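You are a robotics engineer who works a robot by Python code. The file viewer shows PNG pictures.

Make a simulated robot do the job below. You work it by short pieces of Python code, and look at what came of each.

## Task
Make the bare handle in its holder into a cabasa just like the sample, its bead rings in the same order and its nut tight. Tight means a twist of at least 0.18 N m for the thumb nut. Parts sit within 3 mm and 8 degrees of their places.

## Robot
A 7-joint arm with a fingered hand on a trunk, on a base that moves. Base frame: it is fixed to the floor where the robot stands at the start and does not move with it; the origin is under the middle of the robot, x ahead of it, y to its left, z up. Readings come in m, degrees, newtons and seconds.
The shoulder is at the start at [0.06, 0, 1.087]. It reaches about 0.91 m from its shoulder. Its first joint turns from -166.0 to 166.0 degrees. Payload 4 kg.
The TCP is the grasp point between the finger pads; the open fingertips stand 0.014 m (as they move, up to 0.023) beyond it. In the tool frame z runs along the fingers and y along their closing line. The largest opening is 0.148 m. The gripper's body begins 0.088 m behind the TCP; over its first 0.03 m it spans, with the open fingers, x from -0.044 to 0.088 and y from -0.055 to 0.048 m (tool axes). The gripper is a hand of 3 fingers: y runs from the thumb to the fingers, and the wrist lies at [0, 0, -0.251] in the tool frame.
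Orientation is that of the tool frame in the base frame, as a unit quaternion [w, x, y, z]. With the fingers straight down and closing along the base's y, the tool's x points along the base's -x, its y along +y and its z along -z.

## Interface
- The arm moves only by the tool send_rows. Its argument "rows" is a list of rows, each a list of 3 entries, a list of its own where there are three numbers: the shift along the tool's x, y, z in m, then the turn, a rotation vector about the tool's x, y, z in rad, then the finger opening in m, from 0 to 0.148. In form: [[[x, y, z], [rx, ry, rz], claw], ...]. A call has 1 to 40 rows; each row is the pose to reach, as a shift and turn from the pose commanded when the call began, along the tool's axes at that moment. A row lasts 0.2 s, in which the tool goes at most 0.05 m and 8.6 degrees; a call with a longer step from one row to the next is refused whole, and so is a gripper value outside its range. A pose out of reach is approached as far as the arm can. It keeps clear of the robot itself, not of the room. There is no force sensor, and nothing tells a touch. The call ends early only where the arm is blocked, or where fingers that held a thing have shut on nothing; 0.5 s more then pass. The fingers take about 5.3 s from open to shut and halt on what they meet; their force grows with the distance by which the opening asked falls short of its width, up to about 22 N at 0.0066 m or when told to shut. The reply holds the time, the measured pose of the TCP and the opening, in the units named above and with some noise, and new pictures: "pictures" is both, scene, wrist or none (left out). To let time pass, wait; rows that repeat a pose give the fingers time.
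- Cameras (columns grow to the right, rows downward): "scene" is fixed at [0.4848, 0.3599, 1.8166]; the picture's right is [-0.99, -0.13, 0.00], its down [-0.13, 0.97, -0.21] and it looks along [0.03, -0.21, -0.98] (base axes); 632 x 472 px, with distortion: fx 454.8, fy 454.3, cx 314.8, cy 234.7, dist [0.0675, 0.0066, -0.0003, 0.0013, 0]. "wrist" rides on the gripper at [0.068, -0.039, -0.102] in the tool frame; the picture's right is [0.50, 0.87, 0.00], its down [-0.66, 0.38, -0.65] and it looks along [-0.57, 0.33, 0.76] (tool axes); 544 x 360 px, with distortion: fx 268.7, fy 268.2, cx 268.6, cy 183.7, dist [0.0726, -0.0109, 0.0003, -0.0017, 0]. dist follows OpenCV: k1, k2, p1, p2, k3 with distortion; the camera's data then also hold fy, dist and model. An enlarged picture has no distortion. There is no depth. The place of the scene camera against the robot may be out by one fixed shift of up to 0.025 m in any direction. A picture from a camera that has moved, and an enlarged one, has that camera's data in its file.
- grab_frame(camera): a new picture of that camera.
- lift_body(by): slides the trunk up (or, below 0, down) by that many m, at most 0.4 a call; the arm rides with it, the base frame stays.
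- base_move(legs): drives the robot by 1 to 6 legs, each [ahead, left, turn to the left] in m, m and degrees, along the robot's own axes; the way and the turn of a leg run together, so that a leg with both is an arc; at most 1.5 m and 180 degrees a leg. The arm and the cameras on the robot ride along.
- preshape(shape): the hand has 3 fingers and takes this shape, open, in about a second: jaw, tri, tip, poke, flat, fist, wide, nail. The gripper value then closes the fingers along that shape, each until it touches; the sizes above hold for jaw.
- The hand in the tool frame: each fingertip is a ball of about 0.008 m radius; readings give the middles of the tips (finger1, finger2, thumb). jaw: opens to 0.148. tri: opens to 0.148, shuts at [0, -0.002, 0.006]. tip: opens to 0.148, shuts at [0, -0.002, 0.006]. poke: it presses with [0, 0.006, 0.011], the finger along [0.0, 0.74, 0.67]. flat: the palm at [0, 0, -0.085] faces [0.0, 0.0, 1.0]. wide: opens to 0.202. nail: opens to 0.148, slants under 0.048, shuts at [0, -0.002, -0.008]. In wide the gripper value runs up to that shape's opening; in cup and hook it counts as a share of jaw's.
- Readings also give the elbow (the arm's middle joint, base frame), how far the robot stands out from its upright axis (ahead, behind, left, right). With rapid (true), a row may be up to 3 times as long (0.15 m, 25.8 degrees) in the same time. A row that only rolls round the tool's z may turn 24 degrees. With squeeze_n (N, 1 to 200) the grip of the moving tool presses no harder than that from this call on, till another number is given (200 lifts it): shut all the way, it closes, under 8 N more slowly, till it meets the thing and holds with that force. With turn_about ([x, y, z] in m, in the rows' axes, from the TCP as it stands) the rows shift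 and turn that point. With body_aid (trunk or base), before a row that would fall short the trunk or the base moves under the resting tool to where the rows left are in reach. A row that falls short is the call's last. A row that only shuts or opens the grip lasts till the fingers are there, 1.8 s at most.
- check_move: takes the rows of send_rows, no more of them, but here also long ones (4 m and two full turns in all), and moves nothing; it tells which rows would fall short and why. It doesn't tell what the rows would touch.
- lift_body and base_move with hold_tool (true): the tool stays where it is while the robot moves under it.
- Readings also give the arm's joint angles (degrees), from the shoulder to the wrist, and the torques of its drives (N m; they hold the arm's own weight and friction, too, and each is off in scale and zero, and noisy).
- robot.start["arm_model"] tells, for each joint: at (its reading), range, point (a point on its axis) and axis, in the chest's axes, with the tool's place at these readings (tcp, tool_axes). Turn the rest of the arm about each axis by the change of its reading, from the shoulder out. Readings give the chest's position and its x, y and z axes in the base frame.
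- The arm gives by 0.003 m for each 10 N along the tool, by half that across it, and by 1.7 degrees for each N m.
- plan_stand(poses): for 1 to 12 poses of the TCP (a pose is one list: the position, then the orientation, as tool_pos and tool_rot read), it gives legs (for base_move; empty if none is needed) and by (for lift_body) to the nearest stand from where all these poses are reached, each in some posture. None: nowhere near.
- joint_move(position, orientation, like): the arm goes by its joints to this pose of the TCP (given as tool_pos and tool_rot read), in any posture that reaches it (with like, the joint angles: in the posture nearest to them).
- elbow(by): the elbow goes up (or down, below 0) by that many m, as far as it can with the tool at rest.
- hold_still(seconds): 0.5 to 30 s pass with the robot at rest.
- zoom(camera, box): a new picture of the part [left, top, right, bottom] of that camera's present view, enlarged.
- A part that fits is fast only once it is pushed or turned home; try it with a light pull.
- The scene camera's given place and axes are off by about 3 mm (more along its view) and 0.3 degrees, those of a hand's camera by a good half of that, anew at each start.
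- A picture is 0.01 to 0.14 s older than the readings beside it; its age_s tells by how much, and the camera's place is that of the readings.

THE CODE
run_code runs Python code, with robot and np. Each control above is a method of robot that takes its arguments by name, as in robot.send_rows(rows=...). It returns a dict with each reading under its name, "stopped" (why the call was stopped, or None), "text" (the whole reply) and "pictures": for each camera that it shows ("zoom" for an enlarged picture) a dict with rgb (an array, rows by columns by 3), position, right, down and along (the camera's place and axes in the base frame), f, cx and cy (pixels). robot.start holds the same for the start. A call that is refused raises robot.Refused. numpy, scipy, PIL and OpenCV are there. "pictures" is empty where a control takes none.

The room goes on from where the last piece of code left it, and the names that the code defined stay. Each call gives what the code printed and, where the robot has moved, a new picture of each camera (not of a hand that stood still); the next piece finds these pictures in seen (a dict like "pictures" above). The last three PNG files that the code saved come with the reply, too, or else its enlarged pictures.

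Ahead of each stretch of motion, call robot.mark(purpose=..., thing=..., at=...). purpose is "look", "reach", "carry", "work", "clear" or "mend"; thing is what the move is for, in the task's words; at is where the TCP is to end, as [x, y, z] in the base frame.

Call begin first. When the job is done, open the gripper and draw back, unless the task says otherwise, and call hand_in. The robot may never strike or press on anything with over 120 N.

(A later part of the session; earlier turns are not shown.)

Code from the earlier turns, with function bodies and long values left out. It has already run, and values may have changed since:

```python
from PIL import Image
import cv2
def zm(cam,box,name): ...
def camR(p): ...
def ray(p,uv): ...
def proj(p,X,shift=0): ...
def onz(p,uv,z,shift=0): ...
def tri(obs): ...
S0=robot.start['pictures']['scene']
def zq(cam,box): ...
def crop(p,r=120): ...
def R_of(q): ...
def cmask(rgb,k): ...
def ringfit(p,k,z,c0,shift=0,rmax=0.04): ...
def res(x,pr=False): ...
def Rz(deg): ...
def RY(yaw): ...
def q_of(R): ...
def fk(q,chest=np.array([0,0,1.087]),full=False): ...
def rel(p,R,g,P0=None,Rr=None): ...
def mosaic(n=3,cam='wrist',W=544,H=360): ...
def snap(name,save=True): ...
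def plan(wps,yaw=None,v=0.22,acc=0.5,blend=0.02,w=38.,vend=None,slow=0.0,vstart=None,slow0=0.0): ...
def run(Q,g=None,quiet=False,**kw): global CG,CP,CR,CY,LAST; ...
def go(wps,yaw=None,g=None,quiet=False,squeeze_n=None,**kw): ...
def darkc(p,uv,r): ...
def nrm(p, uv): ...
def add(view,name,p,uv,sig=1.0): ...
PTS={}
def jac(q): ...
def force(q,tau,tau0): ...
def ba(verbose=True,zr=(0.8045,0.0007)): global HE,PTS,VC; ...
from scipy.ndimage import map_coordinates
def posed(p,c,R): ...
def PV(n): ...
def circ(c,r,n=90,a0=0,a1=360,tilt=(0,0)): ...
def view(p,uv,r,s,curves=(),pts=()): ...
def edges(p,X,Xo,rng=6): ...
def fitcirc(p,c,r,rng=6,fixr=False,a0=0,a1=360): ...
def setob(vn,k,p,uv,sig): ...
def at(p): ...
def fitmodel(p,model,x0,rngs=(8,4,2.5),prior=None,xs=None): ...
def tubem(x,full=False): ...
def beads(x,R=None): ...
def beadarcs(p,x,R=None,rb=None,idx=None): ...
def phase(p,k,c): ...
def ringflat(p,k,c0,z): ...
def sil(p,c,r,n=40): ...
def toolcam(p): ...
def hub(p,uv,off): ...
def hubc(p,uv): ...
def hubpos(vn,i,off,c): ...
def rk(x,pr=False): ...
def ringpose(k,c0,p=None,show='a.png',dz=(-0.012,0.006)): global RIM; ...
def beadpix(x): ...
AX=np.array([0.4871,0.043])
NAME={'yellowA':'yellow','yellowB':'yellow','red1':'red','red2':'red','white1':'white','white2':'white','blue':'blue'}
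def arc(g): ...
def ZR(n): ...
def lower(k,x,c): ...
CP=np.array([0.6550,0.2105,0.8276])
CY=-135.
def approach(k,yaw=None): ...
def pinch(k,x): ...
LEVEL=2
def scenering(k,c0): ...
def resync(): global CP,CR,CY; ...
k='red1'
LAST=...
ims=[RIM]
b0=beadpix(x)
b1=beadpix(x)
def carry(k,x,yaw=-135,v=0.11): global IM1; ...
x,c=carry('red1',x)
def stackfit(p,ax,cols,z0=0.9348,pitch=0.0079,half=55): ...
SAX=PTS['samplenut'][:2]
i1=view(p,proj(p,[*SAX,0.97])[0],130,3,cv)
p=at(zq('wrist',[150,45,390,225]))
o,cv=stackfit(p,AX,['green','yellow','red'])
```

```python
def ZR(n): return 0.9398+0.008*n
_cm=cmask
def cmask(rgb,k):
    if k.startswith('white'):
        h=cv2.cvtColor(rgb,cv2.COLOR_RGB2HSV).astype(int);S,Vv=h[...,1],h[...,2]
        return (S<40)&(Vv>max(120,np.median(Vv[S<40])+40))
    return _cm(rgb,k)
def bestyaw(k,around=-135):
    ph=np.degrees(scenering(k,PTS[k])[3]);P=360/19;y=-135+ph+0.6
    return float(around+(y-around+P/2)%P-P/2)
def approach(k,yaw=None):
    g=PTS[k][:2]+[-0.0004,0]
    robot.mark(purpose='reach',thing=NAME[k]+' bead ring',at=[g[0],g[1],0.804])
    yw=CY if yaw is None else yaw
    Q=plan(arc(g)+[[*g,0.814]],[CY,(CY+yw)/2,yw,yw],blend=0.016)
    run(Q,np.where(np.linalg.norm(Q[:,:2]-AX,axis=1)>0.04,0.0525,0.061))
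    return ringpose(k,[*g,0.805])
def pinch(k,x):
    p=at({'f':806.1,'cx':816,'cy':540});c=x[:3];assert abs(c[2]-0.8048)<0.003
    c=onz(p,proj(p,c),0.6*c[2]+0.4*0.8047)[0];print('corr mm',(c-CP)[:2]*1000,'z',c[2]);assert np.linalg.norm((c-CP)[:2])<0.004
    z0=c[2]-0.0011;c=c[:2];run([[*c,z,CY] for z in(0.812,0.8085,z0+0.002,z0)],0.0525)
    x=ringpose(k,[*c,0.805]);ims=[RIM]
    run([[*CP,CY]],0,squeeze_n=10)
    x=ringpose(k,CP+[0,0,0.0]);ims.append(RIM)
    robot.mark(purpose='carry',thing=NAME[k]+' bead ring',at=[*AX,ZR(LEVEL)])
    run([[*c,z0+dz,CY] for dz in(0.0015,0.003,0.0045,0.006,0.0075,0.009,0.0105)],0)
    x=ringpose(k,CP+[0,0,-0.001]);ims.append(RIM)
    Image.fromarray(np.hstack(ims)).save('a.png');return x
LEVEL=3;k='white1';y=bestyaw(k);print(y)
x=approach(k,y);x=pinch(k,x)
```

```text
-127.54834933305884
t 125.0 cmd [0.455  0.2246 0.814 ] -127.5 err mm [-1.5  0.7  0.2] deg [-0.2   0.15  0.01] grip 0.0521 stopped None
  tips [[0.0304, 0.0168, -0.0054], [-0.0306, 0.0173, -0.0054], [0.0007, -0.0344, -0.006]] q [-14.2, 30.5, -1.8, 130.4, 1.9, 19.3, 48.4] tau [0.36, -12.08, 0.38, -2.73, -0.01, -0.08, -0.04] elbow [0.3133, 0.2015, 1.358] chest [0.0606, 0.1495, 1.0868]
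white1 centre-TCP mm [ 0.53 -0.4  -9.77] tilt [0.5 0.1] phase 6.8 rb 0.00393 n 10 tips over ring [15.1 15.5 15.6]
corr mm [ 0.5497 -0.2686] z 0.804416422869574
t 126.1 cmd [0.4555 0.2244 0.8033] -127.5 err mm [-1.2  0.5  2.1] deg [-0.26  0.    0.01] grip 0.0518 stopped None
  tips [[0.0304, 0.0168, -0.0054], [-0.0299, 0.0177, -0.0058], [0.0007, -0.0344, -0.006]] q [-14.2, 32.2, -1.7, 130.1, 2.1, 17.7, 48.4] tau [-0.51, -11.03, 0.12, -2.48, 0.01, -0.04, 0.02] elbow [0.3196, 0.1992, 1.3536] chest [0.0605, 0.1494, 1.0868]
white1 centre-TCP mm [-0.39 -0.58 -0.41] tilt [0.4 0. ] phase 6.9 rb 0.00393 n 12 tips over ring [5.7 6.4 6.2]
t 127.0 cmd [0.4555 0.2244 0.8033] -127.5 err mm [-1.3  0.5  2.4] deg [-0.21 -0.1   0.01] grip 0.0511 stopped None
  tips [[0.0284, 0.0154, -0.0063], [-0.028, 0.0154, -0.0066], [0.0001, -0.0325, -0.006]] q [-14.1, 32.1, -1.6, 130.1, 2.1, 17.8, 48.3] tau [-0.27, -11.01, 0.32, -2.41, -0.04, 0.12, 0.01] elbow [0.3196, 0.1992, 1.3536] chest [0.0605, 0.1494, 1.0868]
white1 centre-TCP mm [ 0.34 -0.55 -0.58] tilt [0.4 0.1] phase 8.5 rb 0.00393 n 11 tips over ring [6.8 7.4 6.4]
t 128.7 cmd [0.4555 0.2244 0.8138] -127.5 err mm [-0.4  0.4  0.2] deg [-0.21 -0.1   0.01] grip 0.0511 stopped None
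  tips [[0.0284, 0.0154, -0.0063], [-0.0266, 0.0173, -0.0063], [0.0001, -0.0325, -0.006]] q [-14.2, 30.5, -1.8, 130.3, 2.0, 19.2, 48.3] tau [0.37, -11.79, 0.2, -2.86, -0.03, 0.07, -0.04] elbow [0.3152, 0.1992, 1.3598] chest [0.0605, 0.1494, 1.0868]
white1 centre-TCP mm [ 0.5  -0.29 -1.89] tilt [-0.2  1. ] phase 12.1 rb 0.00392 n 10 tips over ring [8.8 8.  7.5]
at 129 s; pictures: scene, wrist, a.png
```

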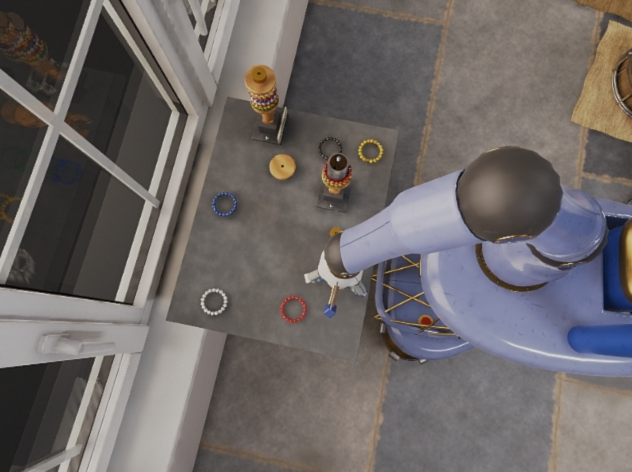

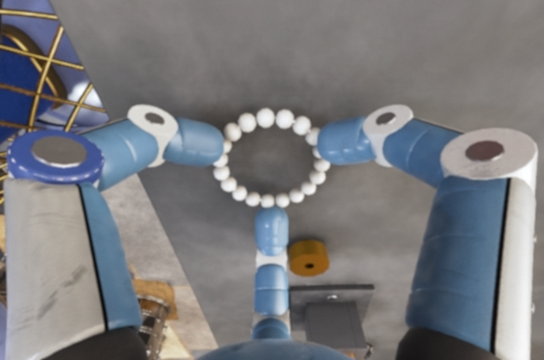

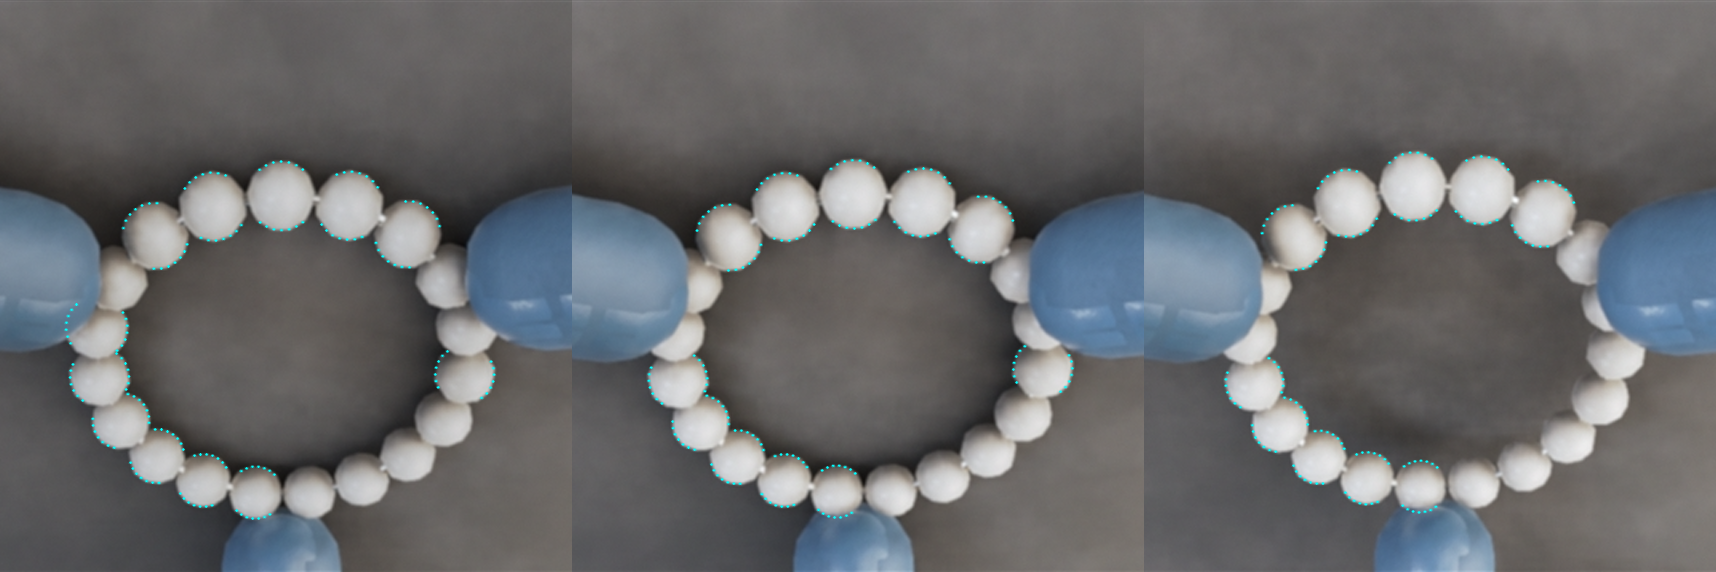

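```python
def settle(k,x,s=1.5):
    global LAST
    ims=[RIM];LAST=robot.hold_still(seconds=s);print(LAST['time'],LAST['grip_width'],LAST['fingertips'],LAST['stopped'])
    x2=ringpose(k,x[:3]);ims.append(RIM);b0=beadpix(x);b1=beadpix(x2)
    print('max bead shift px',np.linalg.norm(b0[:,None]-b1[None],axis=2).min(1).max());Image.fromarray(np.hstack(ims)).save('a.png');return x2
x=settle(k,x)
```

```text
130.2 0.0512 [[0.0284, 0.0154, -0.0063], [-0.0279, 0.0169, -0.0061], [0.0001, -0.0325, -0.006]] None
white1 centre-TCP mm [ 0.29 -0.35 -1.84] tilt [-0.1  1. ] phase 11.6 rb 0.00392 n 11 tips over ring [8.7 7.8 7.5]
max bead shift px 2.385939150244058
at 130 s; pictures: scene, wrist, a.png
```

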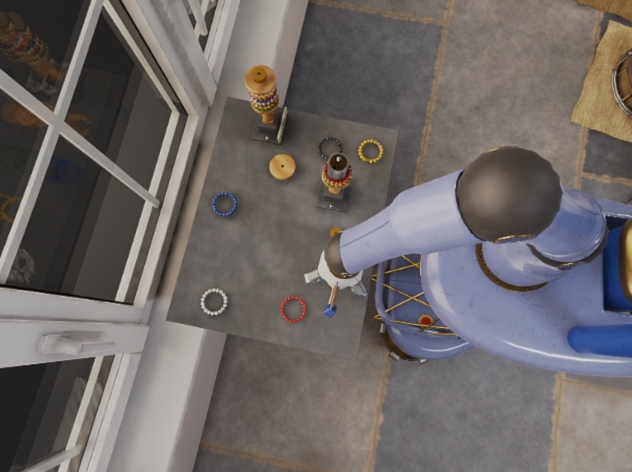

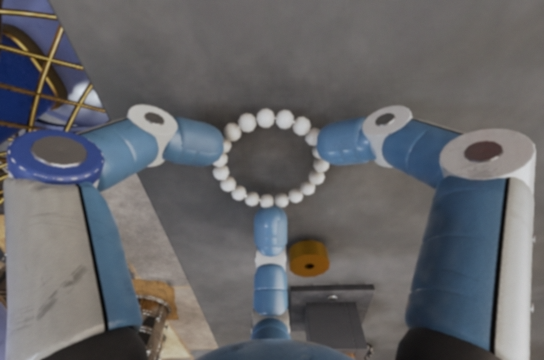

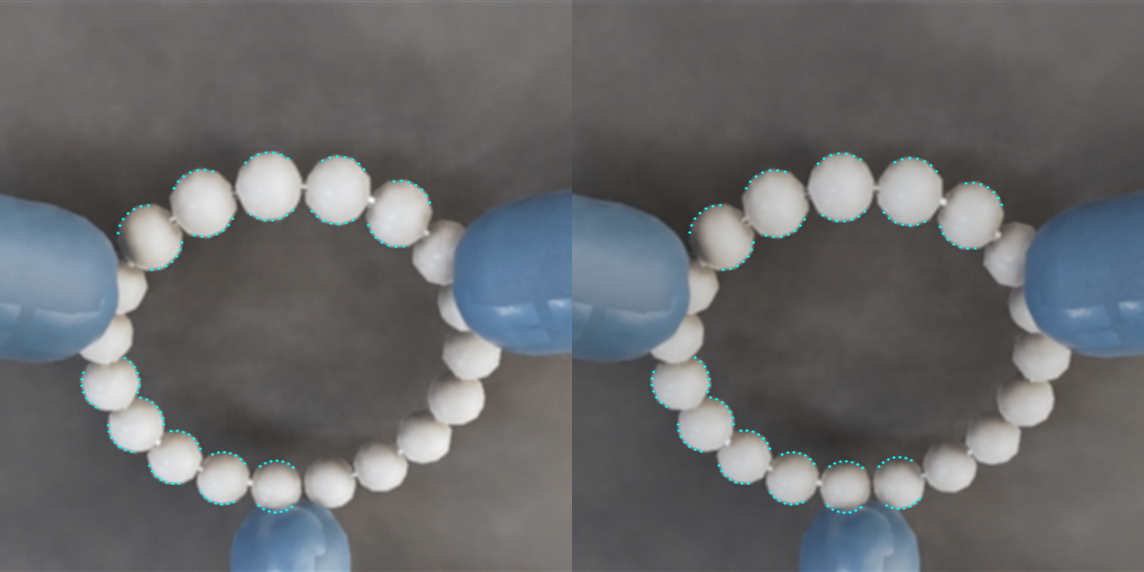

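```python
def placeyaw(x):
    P=360/19;y=CY-np.degrees(x[5])-0.3;return float(-135+(y+135+P/2)%P-P/2)
y=placeyaw(x);print(y)
x,c=carry(k,x,y);lower(k,x,c)
```

```text
-139.41717162277865
t 135.3 cmd [0.487  0.0432 1.013 ] -139.4 err mm [-0.1  0.7  1.9] deg [-0.19  0.18  0.17] grip 0.0512 stopped None
  tips [[0.0284, 0.0154, -0.0063], [-0.0283, 0.0163, -0.0057], [0.0001, -0.0325, -0.006]] q [4.0, 10.0, -13.4, 113.7, 2.6, 56.8, 30.5] tau [0.11, -8.94, -0.07, -5.48, 0.02, -0.06, -0.05] elbow [0.214, 0.1365, 1.4148] chest [0.0605, 0.1494, 1.0868]
white1 centre-TCP mm [-0.07 -0.31 -2.31] tilt [1.2 0.5] phase 2.6 rb 0.00392 n 12 tips over ring [8.7 8.5 7.6]
tube [0.4869 0.0437 0.9978] ring [0.4869 0.0429 1.0107]
corr mm [0.017  0.8092]
t 137.2 cmd [0.487  0.044  0.9638] -139.4 err mm [0.7 0.6 0.8] deg [-0.04  0.11  0.27] grip 0.051 stopped None
  tips [[0.0274, 0.0148, -0.0053], [-0.0283, 0.0163, -0.0057], [0.0001, -0.0325, -0.006]] q [4.5, 14.5, -13.0, 117.9, 4.2, 48.2, 29.3] tau [0.02, -10.2, -0.06, -5.03, 0.0, -0.04, -0.02] elbow [0.2337, 0.1316, 1.4056] chest [0.0606, 0.1494, 1.0868]
t 138.9 cmd [0.4871 0.043  0.9678] -139.4 err mm [-0.3  0.9  0.5] deg [-0.04  0.11  0.38] grip 0.0608 stopped None
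  tips [[0.0326, 0.0188, -0.0011], [-0.0331, 0.0189, -0.0015], [-0.0004, -0.0394, 0.0006]] q [4.5, 14.1, -13.1, 117.6, 4.0, 48.9, 29.3] tau [-0.09, -10.12, -0.13, -5.45, -0.03, 0.07, 0.0] elbow [0.2332, 0.1339, 1.4056] chest [0.0606, 0.1494, 1.0868]
at 139 s; pictures: scene, wrist, a.png
```

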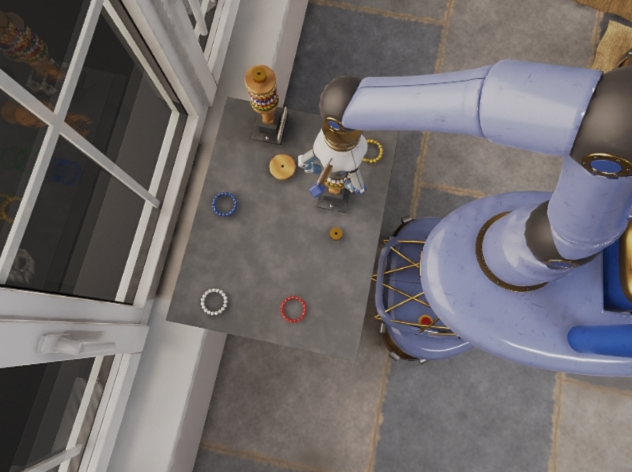

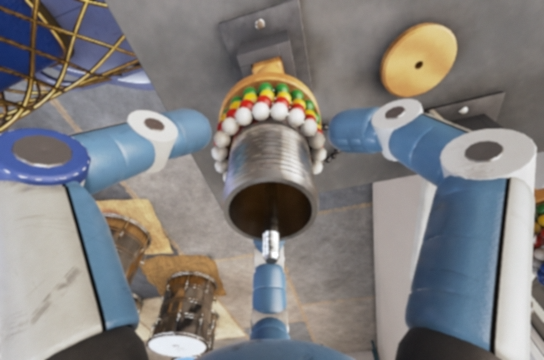

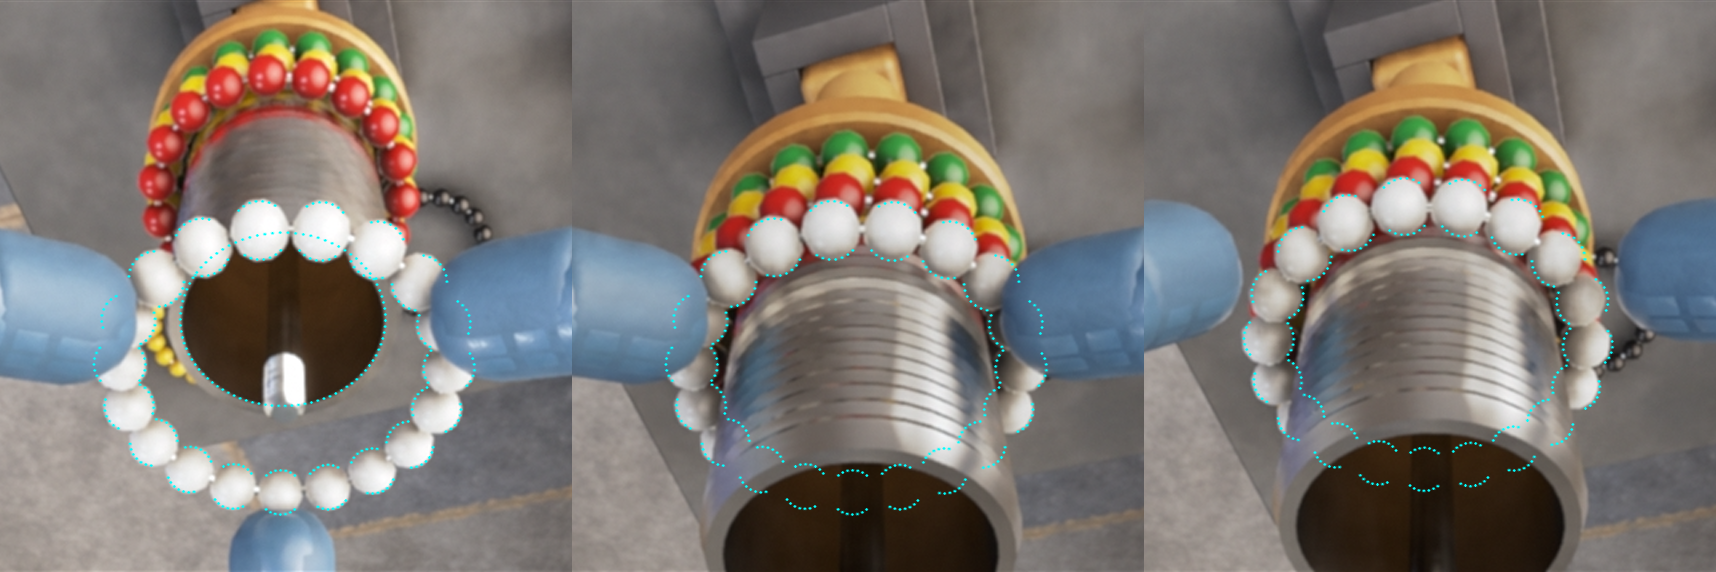

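```python
zm('scene',[100,80,250,240],'s_win');zm('scene',[20,270,200,380],'s_win2')
P=posed(S0,*VC['scene'])
print(tri([(P,(160,206)),(PV('v2'),(1005,583)),(PV('v1'),(585,603))]))
print(tri([(P,(186,114)),(PV('v2'),(722,622))]))
print(tri([(P,(131,302)),(PV('v2'),(1312,548)),(PV('v1'),(785,697))]))
```

```text
s_win (472, 632, 3) {'position': array([0.4848, 0.3599, 1.8166]), 'right': array([-0.9916, -0.1294,  0.    ]), 'down': array([-0.1264,  0.9689, -0.2129]), 'along': array([ 0.0275, -0.2111, -0.9771]), 'f': 1353.0, 'cx': 726.9, 'cy': 456.5, 'age_s': 0.021}
s_win2 (472, 632, 3) {'position': array([0.4848, 0.3599, 1.8166]), 'right': array([-0.9916, -0.1294,  0.    ]), 'down': array([-0.1264,  0.9689, -0.2129]), 'along': array([ 0.0275, -0.2111, -0.9771]), 'f': 1655.0, 'cx': 1045.7, 'cy': -88.7, 'age_s': 0.021}
(array([0.9203, 0.0943, 0.6879]), [0.0033, 0.0012, 0.0024])
(array([ 0.8985, -0.1571,  0.6912]), [0.0001, 0.0001])
(array([0.9371, 0.3387, 0.6993]), [0.0046, 0.0012, 0.0054])
at 139 s; pictures: s_win.png, s_win2.png
```

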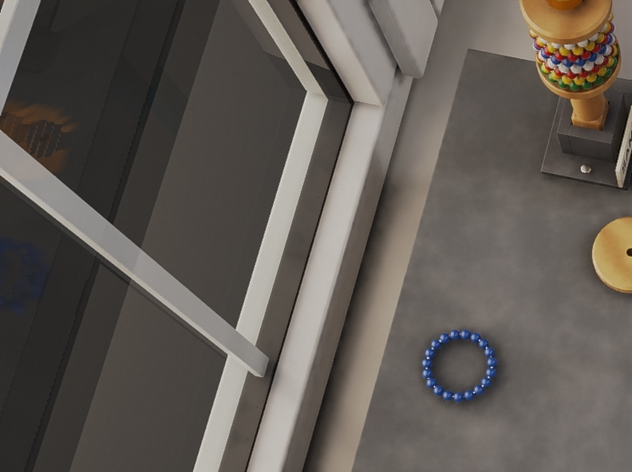

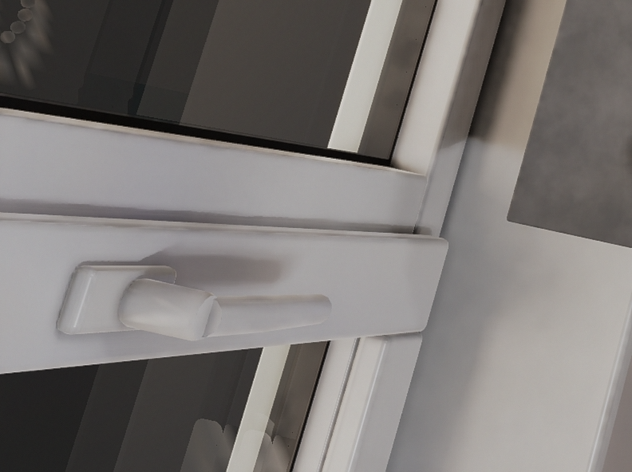

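```python
LEVEL=4;k='blue';P=360/19;y=-135+3.7+0.6;print(y)
x=approach(k,y);x=pinch(k,x)
```

```text
-130.70000000000002
t 142.1 cmd [0.7298 0.1011 0.814 ] -130.7 err mm [ 0.7 -0.1  1.6] deg [0.01 0.26 0.24] grip 0.0521 stopped None
  tips [[0.0286, 0.0169, -0.0049], [-0.0292, 0.0167, -0.0051], [0.0001, -0.0344, -0.0054]] q [1.5, 64.0, -6.8, 57.5, 7.2, 59.0, 32.2] tau [0.08, -19.99, -0.18, -5.66, 0.05, -0.04, -0.03] elbow [0.4348, 0.1382, 1.202] chest [0.0607, 0.1494, 1.0868]
blue centre-TCP mm [-0.13  0.52 -9.87] tilt [ 0.1 -0.1] phase 3.3 rb 0.00392 n 16 tips over ring [14.7 15.1 15.3]
corr mm [-0.1021  0.6776] z 0.8043602562287142
t 143.2 cmd [0.7297 0.1018 0.8033] -130.7 err mm [1.3 0.3 1.8] deg [0.16 0.2  0.24] grip 0.052 stopped None
  tips [[0.0297, 0.0172, -0.0066], [-0.0302, 0.0169, -0.0061], [0.0001, -0.0344, -0.0054]] q [1.4, 64.8, -6.7, 57.8, 7.3, 57.9, 32.3] tau [-0.12, -18.55, -0.27, -5.1, 0.02, -0.02, 0.0] elbow [0.4419, 0.1377, 1.1958] chest [0.0605, 0.1494, 1.0868]
blue centre-TCP mm [ 0.11 -0.4  -0.28] tilt [-0.  -0.1] phase 2.4 rb 0.00394 n 16 tips over ring [6.8 6.4 5.7]
t 143.9 cmd [0.7297 0.1018 0.8033] -130.7 err mm [1.4 0.3 2. ] deg [0.16 0.2  0.24] grip 0.0512 stopped None
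  tips [[0.0281, 0.0169, -0.006], [-0.0279, 0.0178, -0.0063], [0.0004, -0.0333, -0.0057]] q [1.5, 64.8, -6.7, 57.8, 7.3, 57.9, 32.3] tau [-0.03, -17.82, -0.14, -5.23, 0.03, 0.07, 0.0] elbow [0.4409, 0.1404, 1.1989] chest [0.0605, 0.1494, 1.0868]
blue centre-TCP mm [ 0.16 -0.12 -0.04] tilt [ 0.2 -0.3] phase 2.3 rb 0.00392 n 16 tips over ring [5.8 6.5 5.8]
t 145.6 cmd [0.7297 0.1018 0.8138] -130.7 err mm [-1.6 -0.7  0.1] deg [0.16 0.2  0.24] grip 0.0509 stopped None
  tips [[0.0281, 0.0169, -0.006], [-0.0294, 0.0166, -0.0059], [0.0004, -0.0333, -0.0057]] q [1.4, 63.7, -6.7, 58.3, 7.2, 58.5, 32.3] tau [0.02, -19.41, -0.37, -6.1, -0.03, 0.1, -0.01] elbow [0.4385, 0.1376, 1.1998] chest [0.0606, 0.1494, 1.0868]
blue centre-TCP mm [-0.14 -0.3  -1.12] tilt [ 0.4 -0.3] phase 0.3 rb 0.00381 n 16 tips over ring [6.9 7.3 6.8]
at 146 s; pictures: scene, wrist, a.png
```

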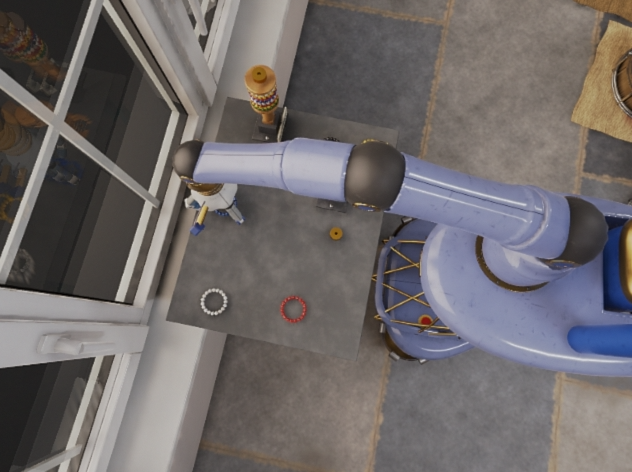

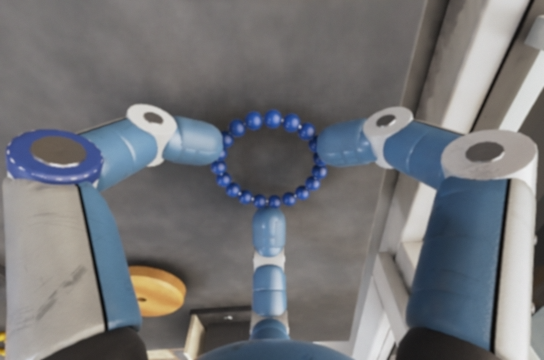

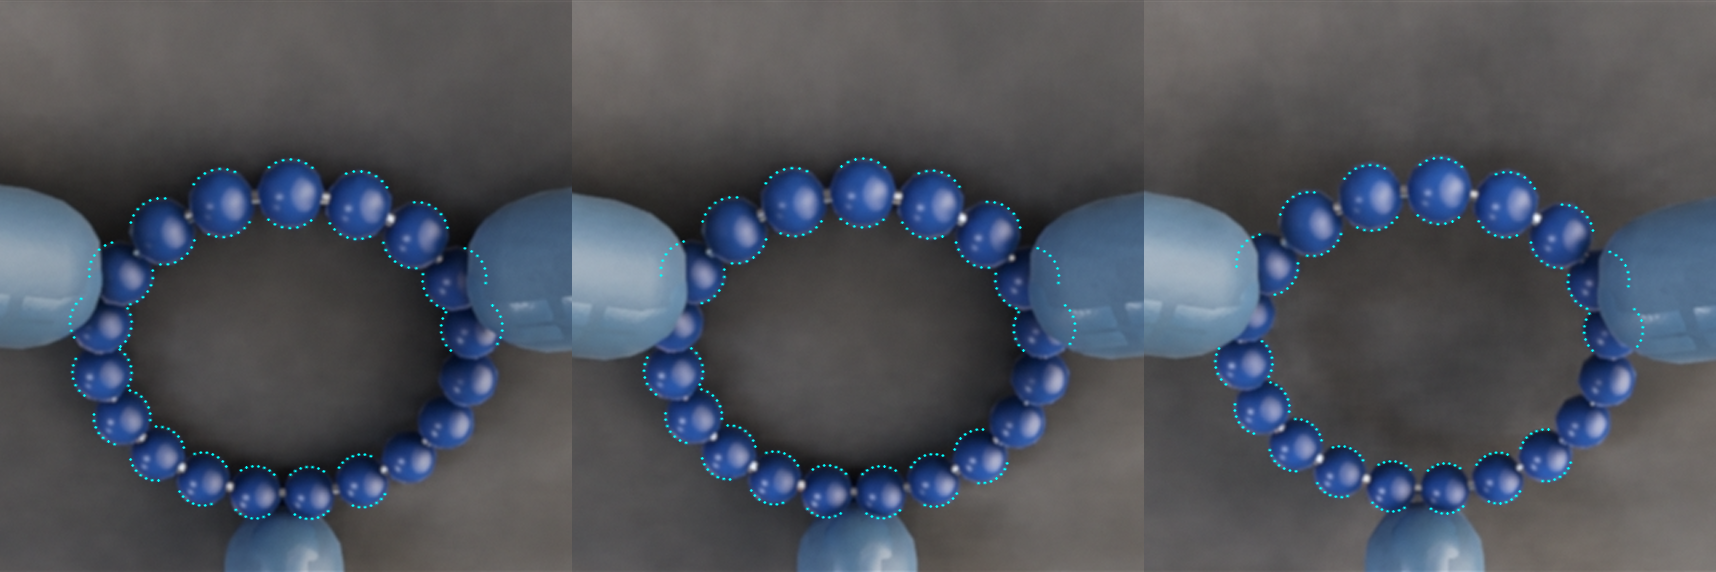

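```python
def lowleg(k,x,to=0.17,z=0.826,v=0.06):
    g=CP[:2].copy();d=g-AX;u=d/np.linalg.norm(d);b0=beadpix(x);ims=[RIM]
    go([[*(AX+u*to),z]],v=v,acc=0.08)
    x2=ringpose(k,CP-[0,0,0.0015]);ims.append(RIM);b1=beadpix(x2)
    s=np.linalg.norm(b0[:,None]-b1[None],axis=2).min(1).max();print('max bead shift px',s);Image.fromarray(np.hstack(ims)).save('a.png');return x2,s
x,s=lowleg(k,x)
```

```text
t 148.1 cmd [0.6523 0.0831 0.826 ] -130.7 err mm [-0.3  0.6  1. ] deg [0.06 0.15 0.24] grip 0.051 stopped None
  tips [[0.0281, 0.0169, -0.006], [-0.0288, 0.0164, -0.0055], [0.0004, -0.0333, -0.0057]] q [2.9, 49.7, -6.7, 84.9, 7.2, 45.9, 28.2] tau [-0.02, -16.93, -0.52, -5.32, -0.02, 0.11, 0.0] elbow [0.3979, 0.1359, 1.2763] chest [0.0606, 0.1494, 1.0868]
blue centre-TCP mm [ 0.01 -0.35 -1.56] tilt [ 0.1 -0.2] phase 0.6 rb 0.00373 n 16 tips over ring [7.4 7.2 7.3]
max bead shift px 2.338149451931817
at 148 s; pictures: scene, wrist, a.png
```

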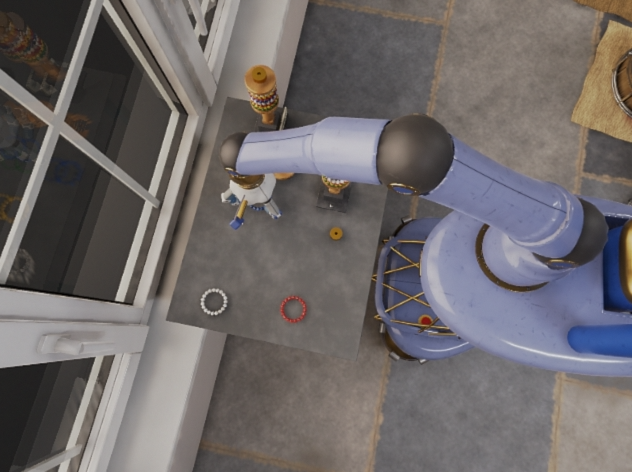

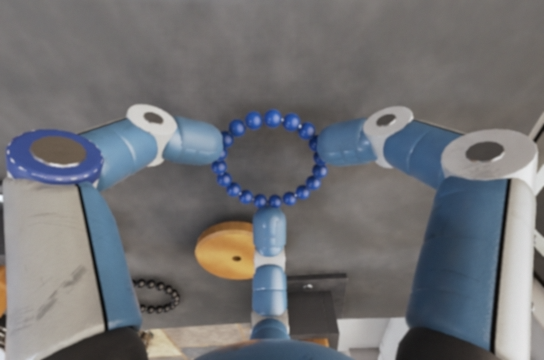

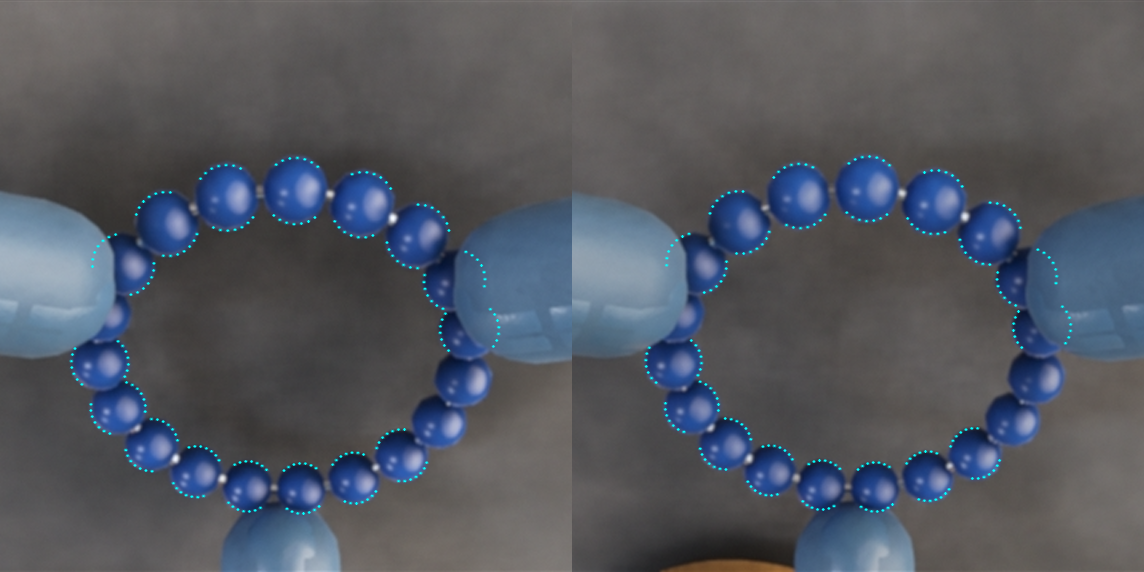

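```python
def placeyaw(x,ph=1.5):
    P=360/19;y=CY-np.degrees(x[5])+ph;return float(-135+(y+135+P/2)%P-P/2)
y=placeyaw(x);print(y)
x,c=carry(k,x,y);lower(k,x,c)
```

```text
-129.78692198403587
t 153.0 cmd [0.4871 0.0432 1.013 ] -129.8 err mm [-0.1  0.1 -0.4] deg [ 0.11  0.3  -0.26] grip 0.0511 stopped None
  tips [[0.0281, 0.0169, -0.006], [-0.0288, 0.0164, -0.0055], [0.0004, -0.0333, -0.0057]] q [5.9, 10.0, -11.5, 113.6, 2.3, 56.8, 21.4] tau [0.14, -9.62, -0.02, -5.56, -0.04, -0.05, -0.01] elbow [0.2131, 0.1352, 1.4116] chest [0.0606, 0.1494, 1.0868]
blue centre-TCP mm [-0.02  0.35 -1.01] tilt [ 0. -1.] phase 2.2 rb 0.00374 n 17 tips over ring [6.5 6.6 7.1]
tube [0.4866 0.0434 0.9978] ring [0.4871 0.0435 1.012 ]
corr mm [-0.5065 -0.0761]
t 154.9 cmd [0.4866 0.0431 0.9718] -129.8 err mm [-0.5  1.2  0. ] deg [ 0.06  0.15 -0.26] grip 0.0511 stopped None
  tips [[0.0281, 0.0169, -0.006], [-0.0288, 0.0164, -0.0055], [0.0004, -0.0333, -0.0057]] q [6.2, 13.5, -11.2, 117.3, 3.4, 49.6, 20.6] tau [0.01, -10.32, -0.2, -5.11, -0.02, 0.0, 0.0] elbow [0.2322, 0.1308, 1.4091] chest [0.0605, 0.1494, 1.0868]
t 156.7 cmd [0.4871 0.043  0.9758] -129.8 err mm [0.9 1.1 1. ] deg [ 0.06  0.15 -0.26] grip 0.0612 stopped None
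  tips [[0.0324, 0.0184, 0.0002], [-0.0326, 0.0193, 0.0003], [0.0001, -0.0379, 0.0001]] q [6.1, 13.2, -11.3, 116.9, 3.3, 50.4, 20.8] tau [-0.02, -10.19, -0.2, -5.48, -0.03, 0.07, -0.02] elbow [0.2266, 0.1305, 1.4081] chest [0.0605, 0.1494, 1.0868]
at 157 s; pictures: scene, wrist, a.png
```

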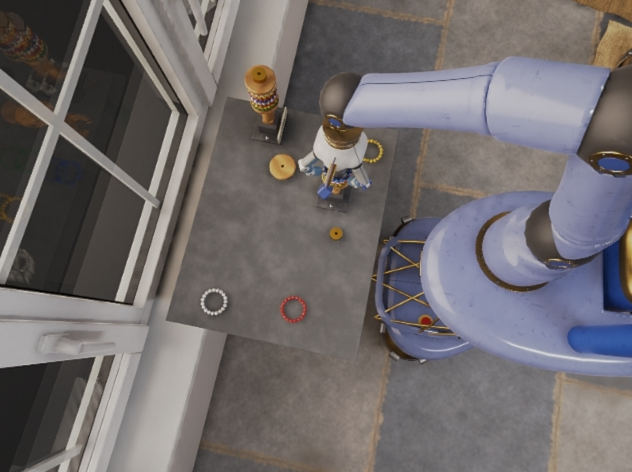

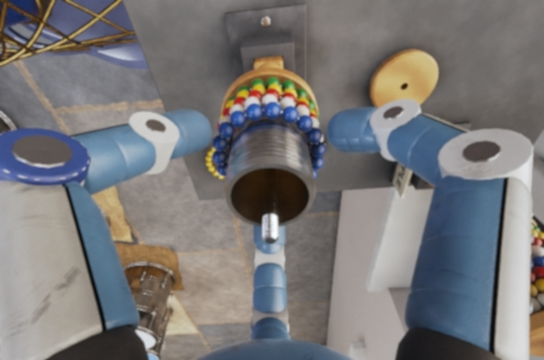

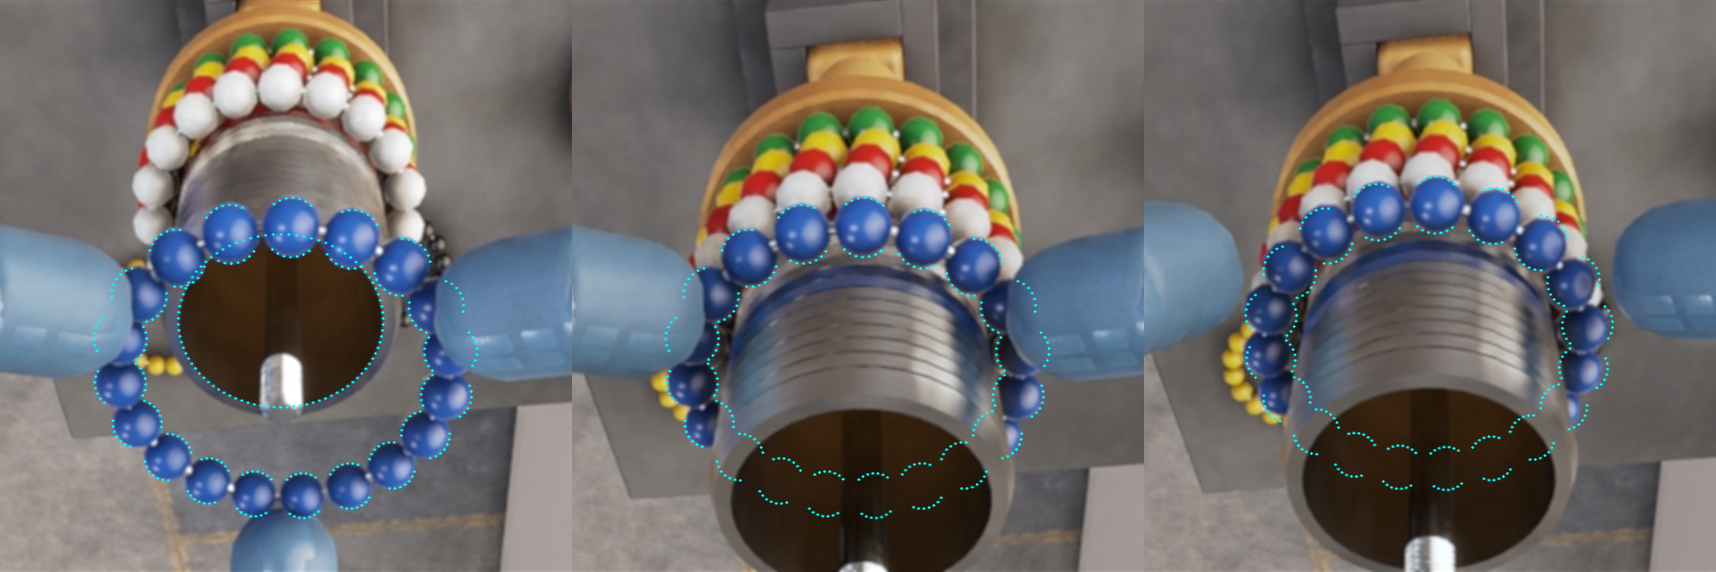

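```python
def held_ok(x): return np.linalg.norm(x[:2]-CP[:2])<0.0012 and -0.0028<x[2]-CP[2]<0.0005 and np.linalg.norm(x[3:5])<np.radians(2.5)
LEVEL=5;k='red2';y=bestyaw(k,-130);print(y)
x=approach(k,y);x=pinch(k,x)
Image.open('a.png').save('b.png')
if held_ok(x): x,s=lowleg(k,x,0.19)
```

```text
-122.0916911159494
t 160.0 cmd [0.5425 0.3151 0.814 ] -122.1 err mm [-0.7  0.5  0.5] deg [ 0.15  0.21 -0.17] grip 0.0517 stopped None
  tips [[0.0306, 0.0168, -0.0048], [-0.0297, 0.0169, -0.0051], [0.0003, -0.0339, -0.0046]] q [-20.7, 41.0, 0.7, 106.2, -0.6, 33.1, 54.1] tau [0.1, -15.2, 0.51, -3.93, -0.02, -0.07, -0.04] elbow [0.355, 0.2402, 1.3173] chest [0.0605, 0.1495, 1.0868]
red2 centre-TCP mm [ 0.51 -0.78 -9.31] tilt [ 0.3 -0.4] phase 12.4 rb 0.00383 n 17 tips over ring [13.8 14.6 14. ]
corr mm [ 0.5119 -0.7736] z 0.8046911485839352
t 161.3 cmd [0.543  0.3143 0.8036] -122.1 err mm [-0.5 -0.3  1.5] deg [ 0.04  0.16 -0.17] grip 0.0522 stopped None
  tips [[0.0306, 0.0168, -0.0048], [-0.0297, 0.0169, -0.0051], [0.0007, -0.0338, -0.005]] q [-20.5, 42.3, 0.7, 106.1, -0.6, 31.8, 53.8] tau [-0.23, -13.98, 0.15, -3.87, -0.05, -0.06, 0.03] elbow [0.3555, 0.2407, 1.313] chest [0.0605, 0.1495, 1.0868]
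red2 centre-TCP mm [0.12 0.23 0.43] tilt [ 0.3 -0.3] phase 12.7 rb 0.00379 n 14 tips over ring [4.1 4.8 4.6]
t 161.8 cmd [0.543  0.3143 0.8036] -122.1 err mm [-0.5 -0.3  1.8] deg [ 0.04  0.16 -0.17] grip 0.0517 stopped None
  tips [[0.0288, 0.0169, -0.0054], [-0.0274, 0.0156, -0.0065], [-0.0004, -0.0329, -0.0063]] q [-20.6, 42.3, 0.7, 106.1, -0.6, 31.9, 53.9] tau [-0.15, -14.23, 0.16, -3.43, -0.08, 0.06, 0.01] elbow [0.3555, 0.2407, 1.313] chest [0.0605, 0.1494, 1.0868]
red2 centre-TCP mm [0.07 0.31 0.39] tilt [ 0.4 -0.3] phase 12.7 rb 0.00379 n 15 tips over ring [4.8 6.3 5.9]
t 163.5 cmd [0.543  0.3143 0.8141] -122.1 err mm [-0.1  0.1  1.3] deg [ 0.04  0.16 -0.17] grip 0.0516 stopped None
  tips [[0.0284, 0.0162, -0.0059], [-0.0273, 0.0158, -0.0062], [-0.0004, -0.0329, -0.0063]] q [-20.6, 41.0, 0.7, 106.2, -0.6, 33.0, 53.9] tau [-0.05, -15.0, 0.39, -4.24, -0.02, 0.06, 0.0] elbow [0.3522, 0.2347, 1.3158] chest [0.0606, 0.1495, 1.0868]
red2 centre-TCP mm [ 0.26  0.58 -1.41] tilt [0.9 0.1] phase 15.2 rb 0.00377 n 15 tips over ring [7.1 8.1 7.4]
t 166.5 cmd [0.5255 0.2291 0.826 ] -122.1 err mm [0.1 1.2 0.4] deg [ 0.04  0.16 -0.17] grip 0.0516 stopped None
  tips [[0.0284, 0.0162, -0.0058], [-0.0275, 0.0139, -0.0062], [0.0, -0.032, -0.007]] q [-10.2, 35.1, 0.9, 115.5, -0.8, 29.6, 43.9] tau [-0.16, -13.67, 0.33, -4.21, -0.06, 0.08, 0.0] elbow [0.3388, 0.1914, 1.3403] chest [0.0606, 0.1495, 1.0868]
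red2 centre-TCP mm [ 0.45  0.02 -1.92] tilt [1.9 0.6] phase 16.5 rb 0.00375 n 15 tips over ring [7.5 9.1 8.1]
max bead shift px 5.609823010049693
at 167 s; pictures: scene, wrist, b.png, a.png
```

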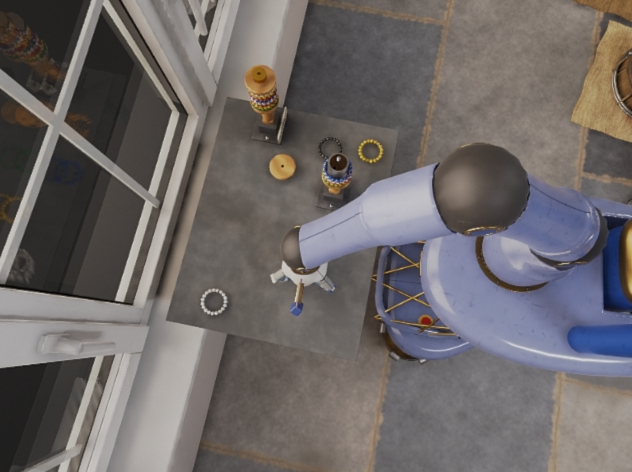

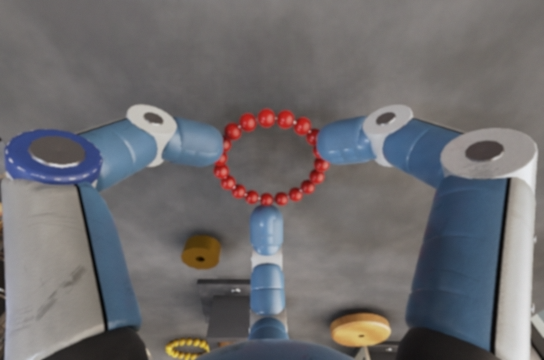

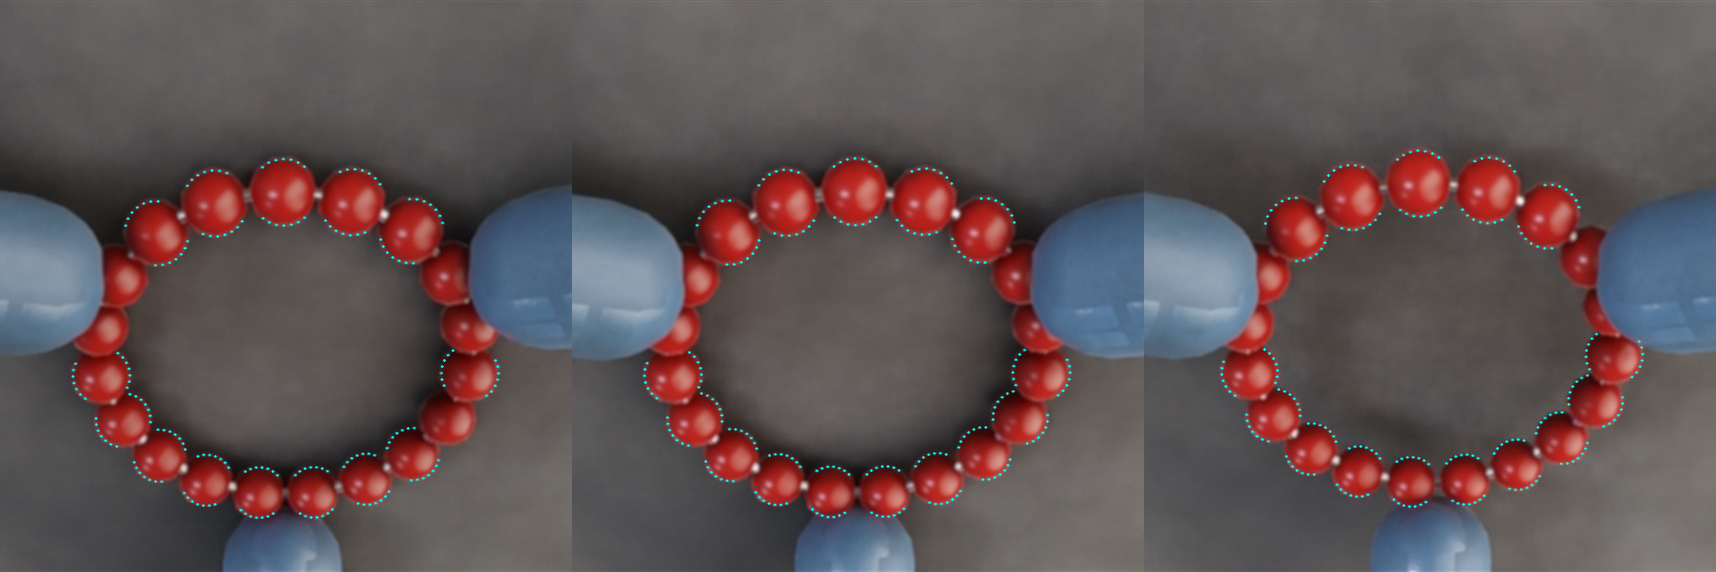

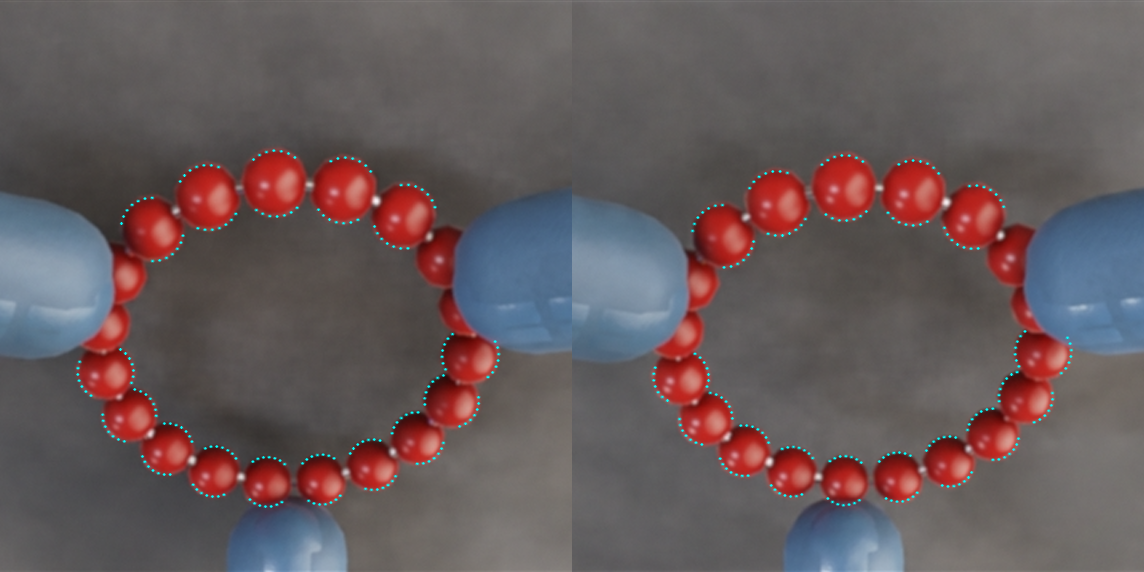

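```python
x=settle(k,x,2)
```

```text
168.5 0.0512 [[0.0297, 0.0159, -0.0058], [-0.0266, 0.0154, -0.0063], [0.0007, -0.031, -0.0066]] None
red2 centre-TCP mm [ 1.04 -0.11 -1.87] tilt [1.7 1.4] phase 0.7 rb 0.00374 n 14 tips over ring [7.8 9.  7.3]
max bead shift px 10.5557301395729
at 169 s; pictures: scene, wrist, a.png
```

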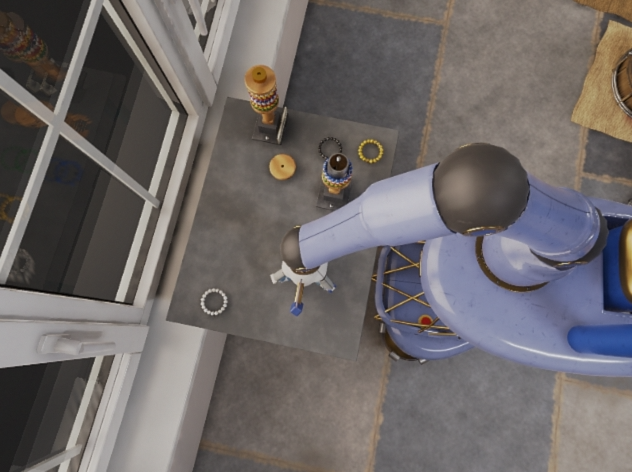

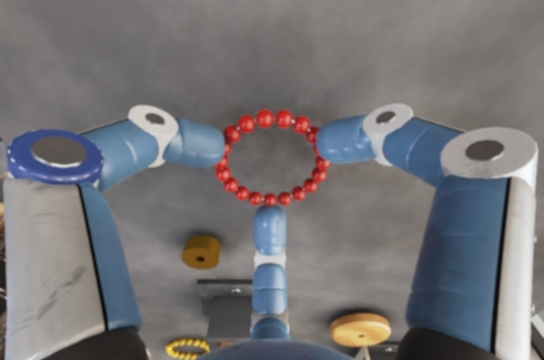

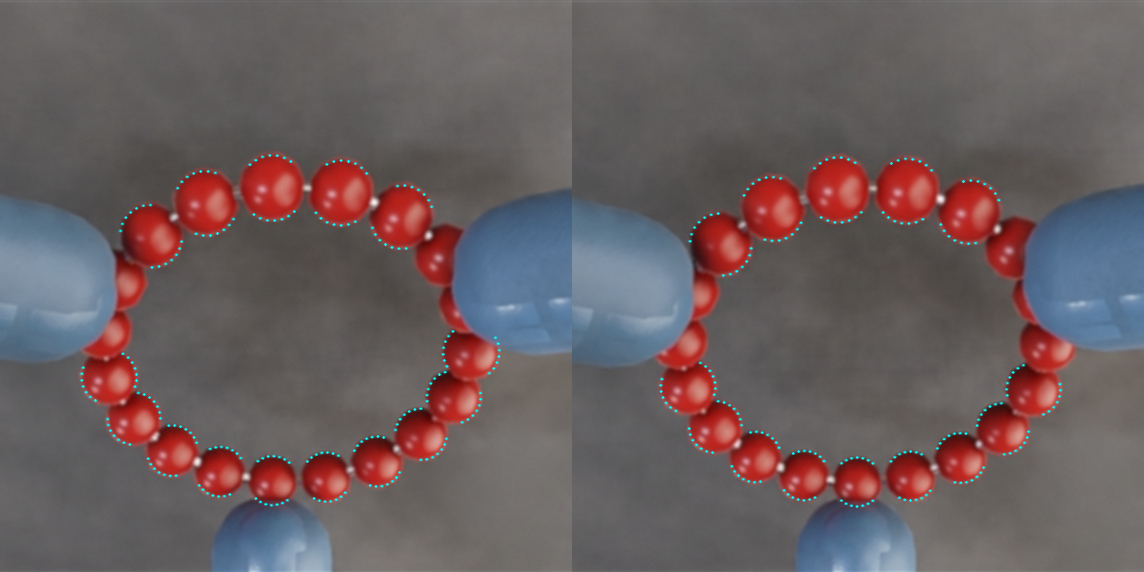

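```python
run([[*CP,CY]],0,squeeze_n=6);x=ringpose(k,x[:3]);x=settle(k,x,1.5)
```

```text
t 169.2 cmd [0.5255 0.2291 0.826 ] -122.1 err mm [0.1 1.3 0.3] deg [ 0.04  0.16 -0.17] grip 0.0511 stopped None
  tips [[0.0283, 0.0159, -0.0068], [-0.0275, 0.0164, -0.0061], [0.0007, -0.031, -0.0066]] q [-10.2, 35.1, 0.9, 115.5, -0.8, 29.6, 43.9] tau [-0.02, -13.53, 0.27, -4.01, -0.03, -0.01, -0.01] elbow [0.337, 0.1894, 1.3417] chest [0.0606, 0.1495, 1.0868]
red2 centre-TCP mm [ 1.05 -0.43 -1.89] tilt [1.6 1.3] phase 0.1 rb 0.00375 n 14 tips over ring [8.9 8.8 7.4]
170.7 0.0511 [[0.0283, 0.0159, -0.0068], [-0.0275, 0.0164, -0.0061], [0.0002, -0.0317, -0.0069]] None
red2 centre-TCP mm [ 0.86 -0.66 -1.97] tilt [1.9 1.1] phase 18.4 rb 0.00374 n 14 tips over ring [8.8 9.1 7.7]
max bead shift px 2.904799825891526
at 171 s; pictures: scene, wrist, a.png
```

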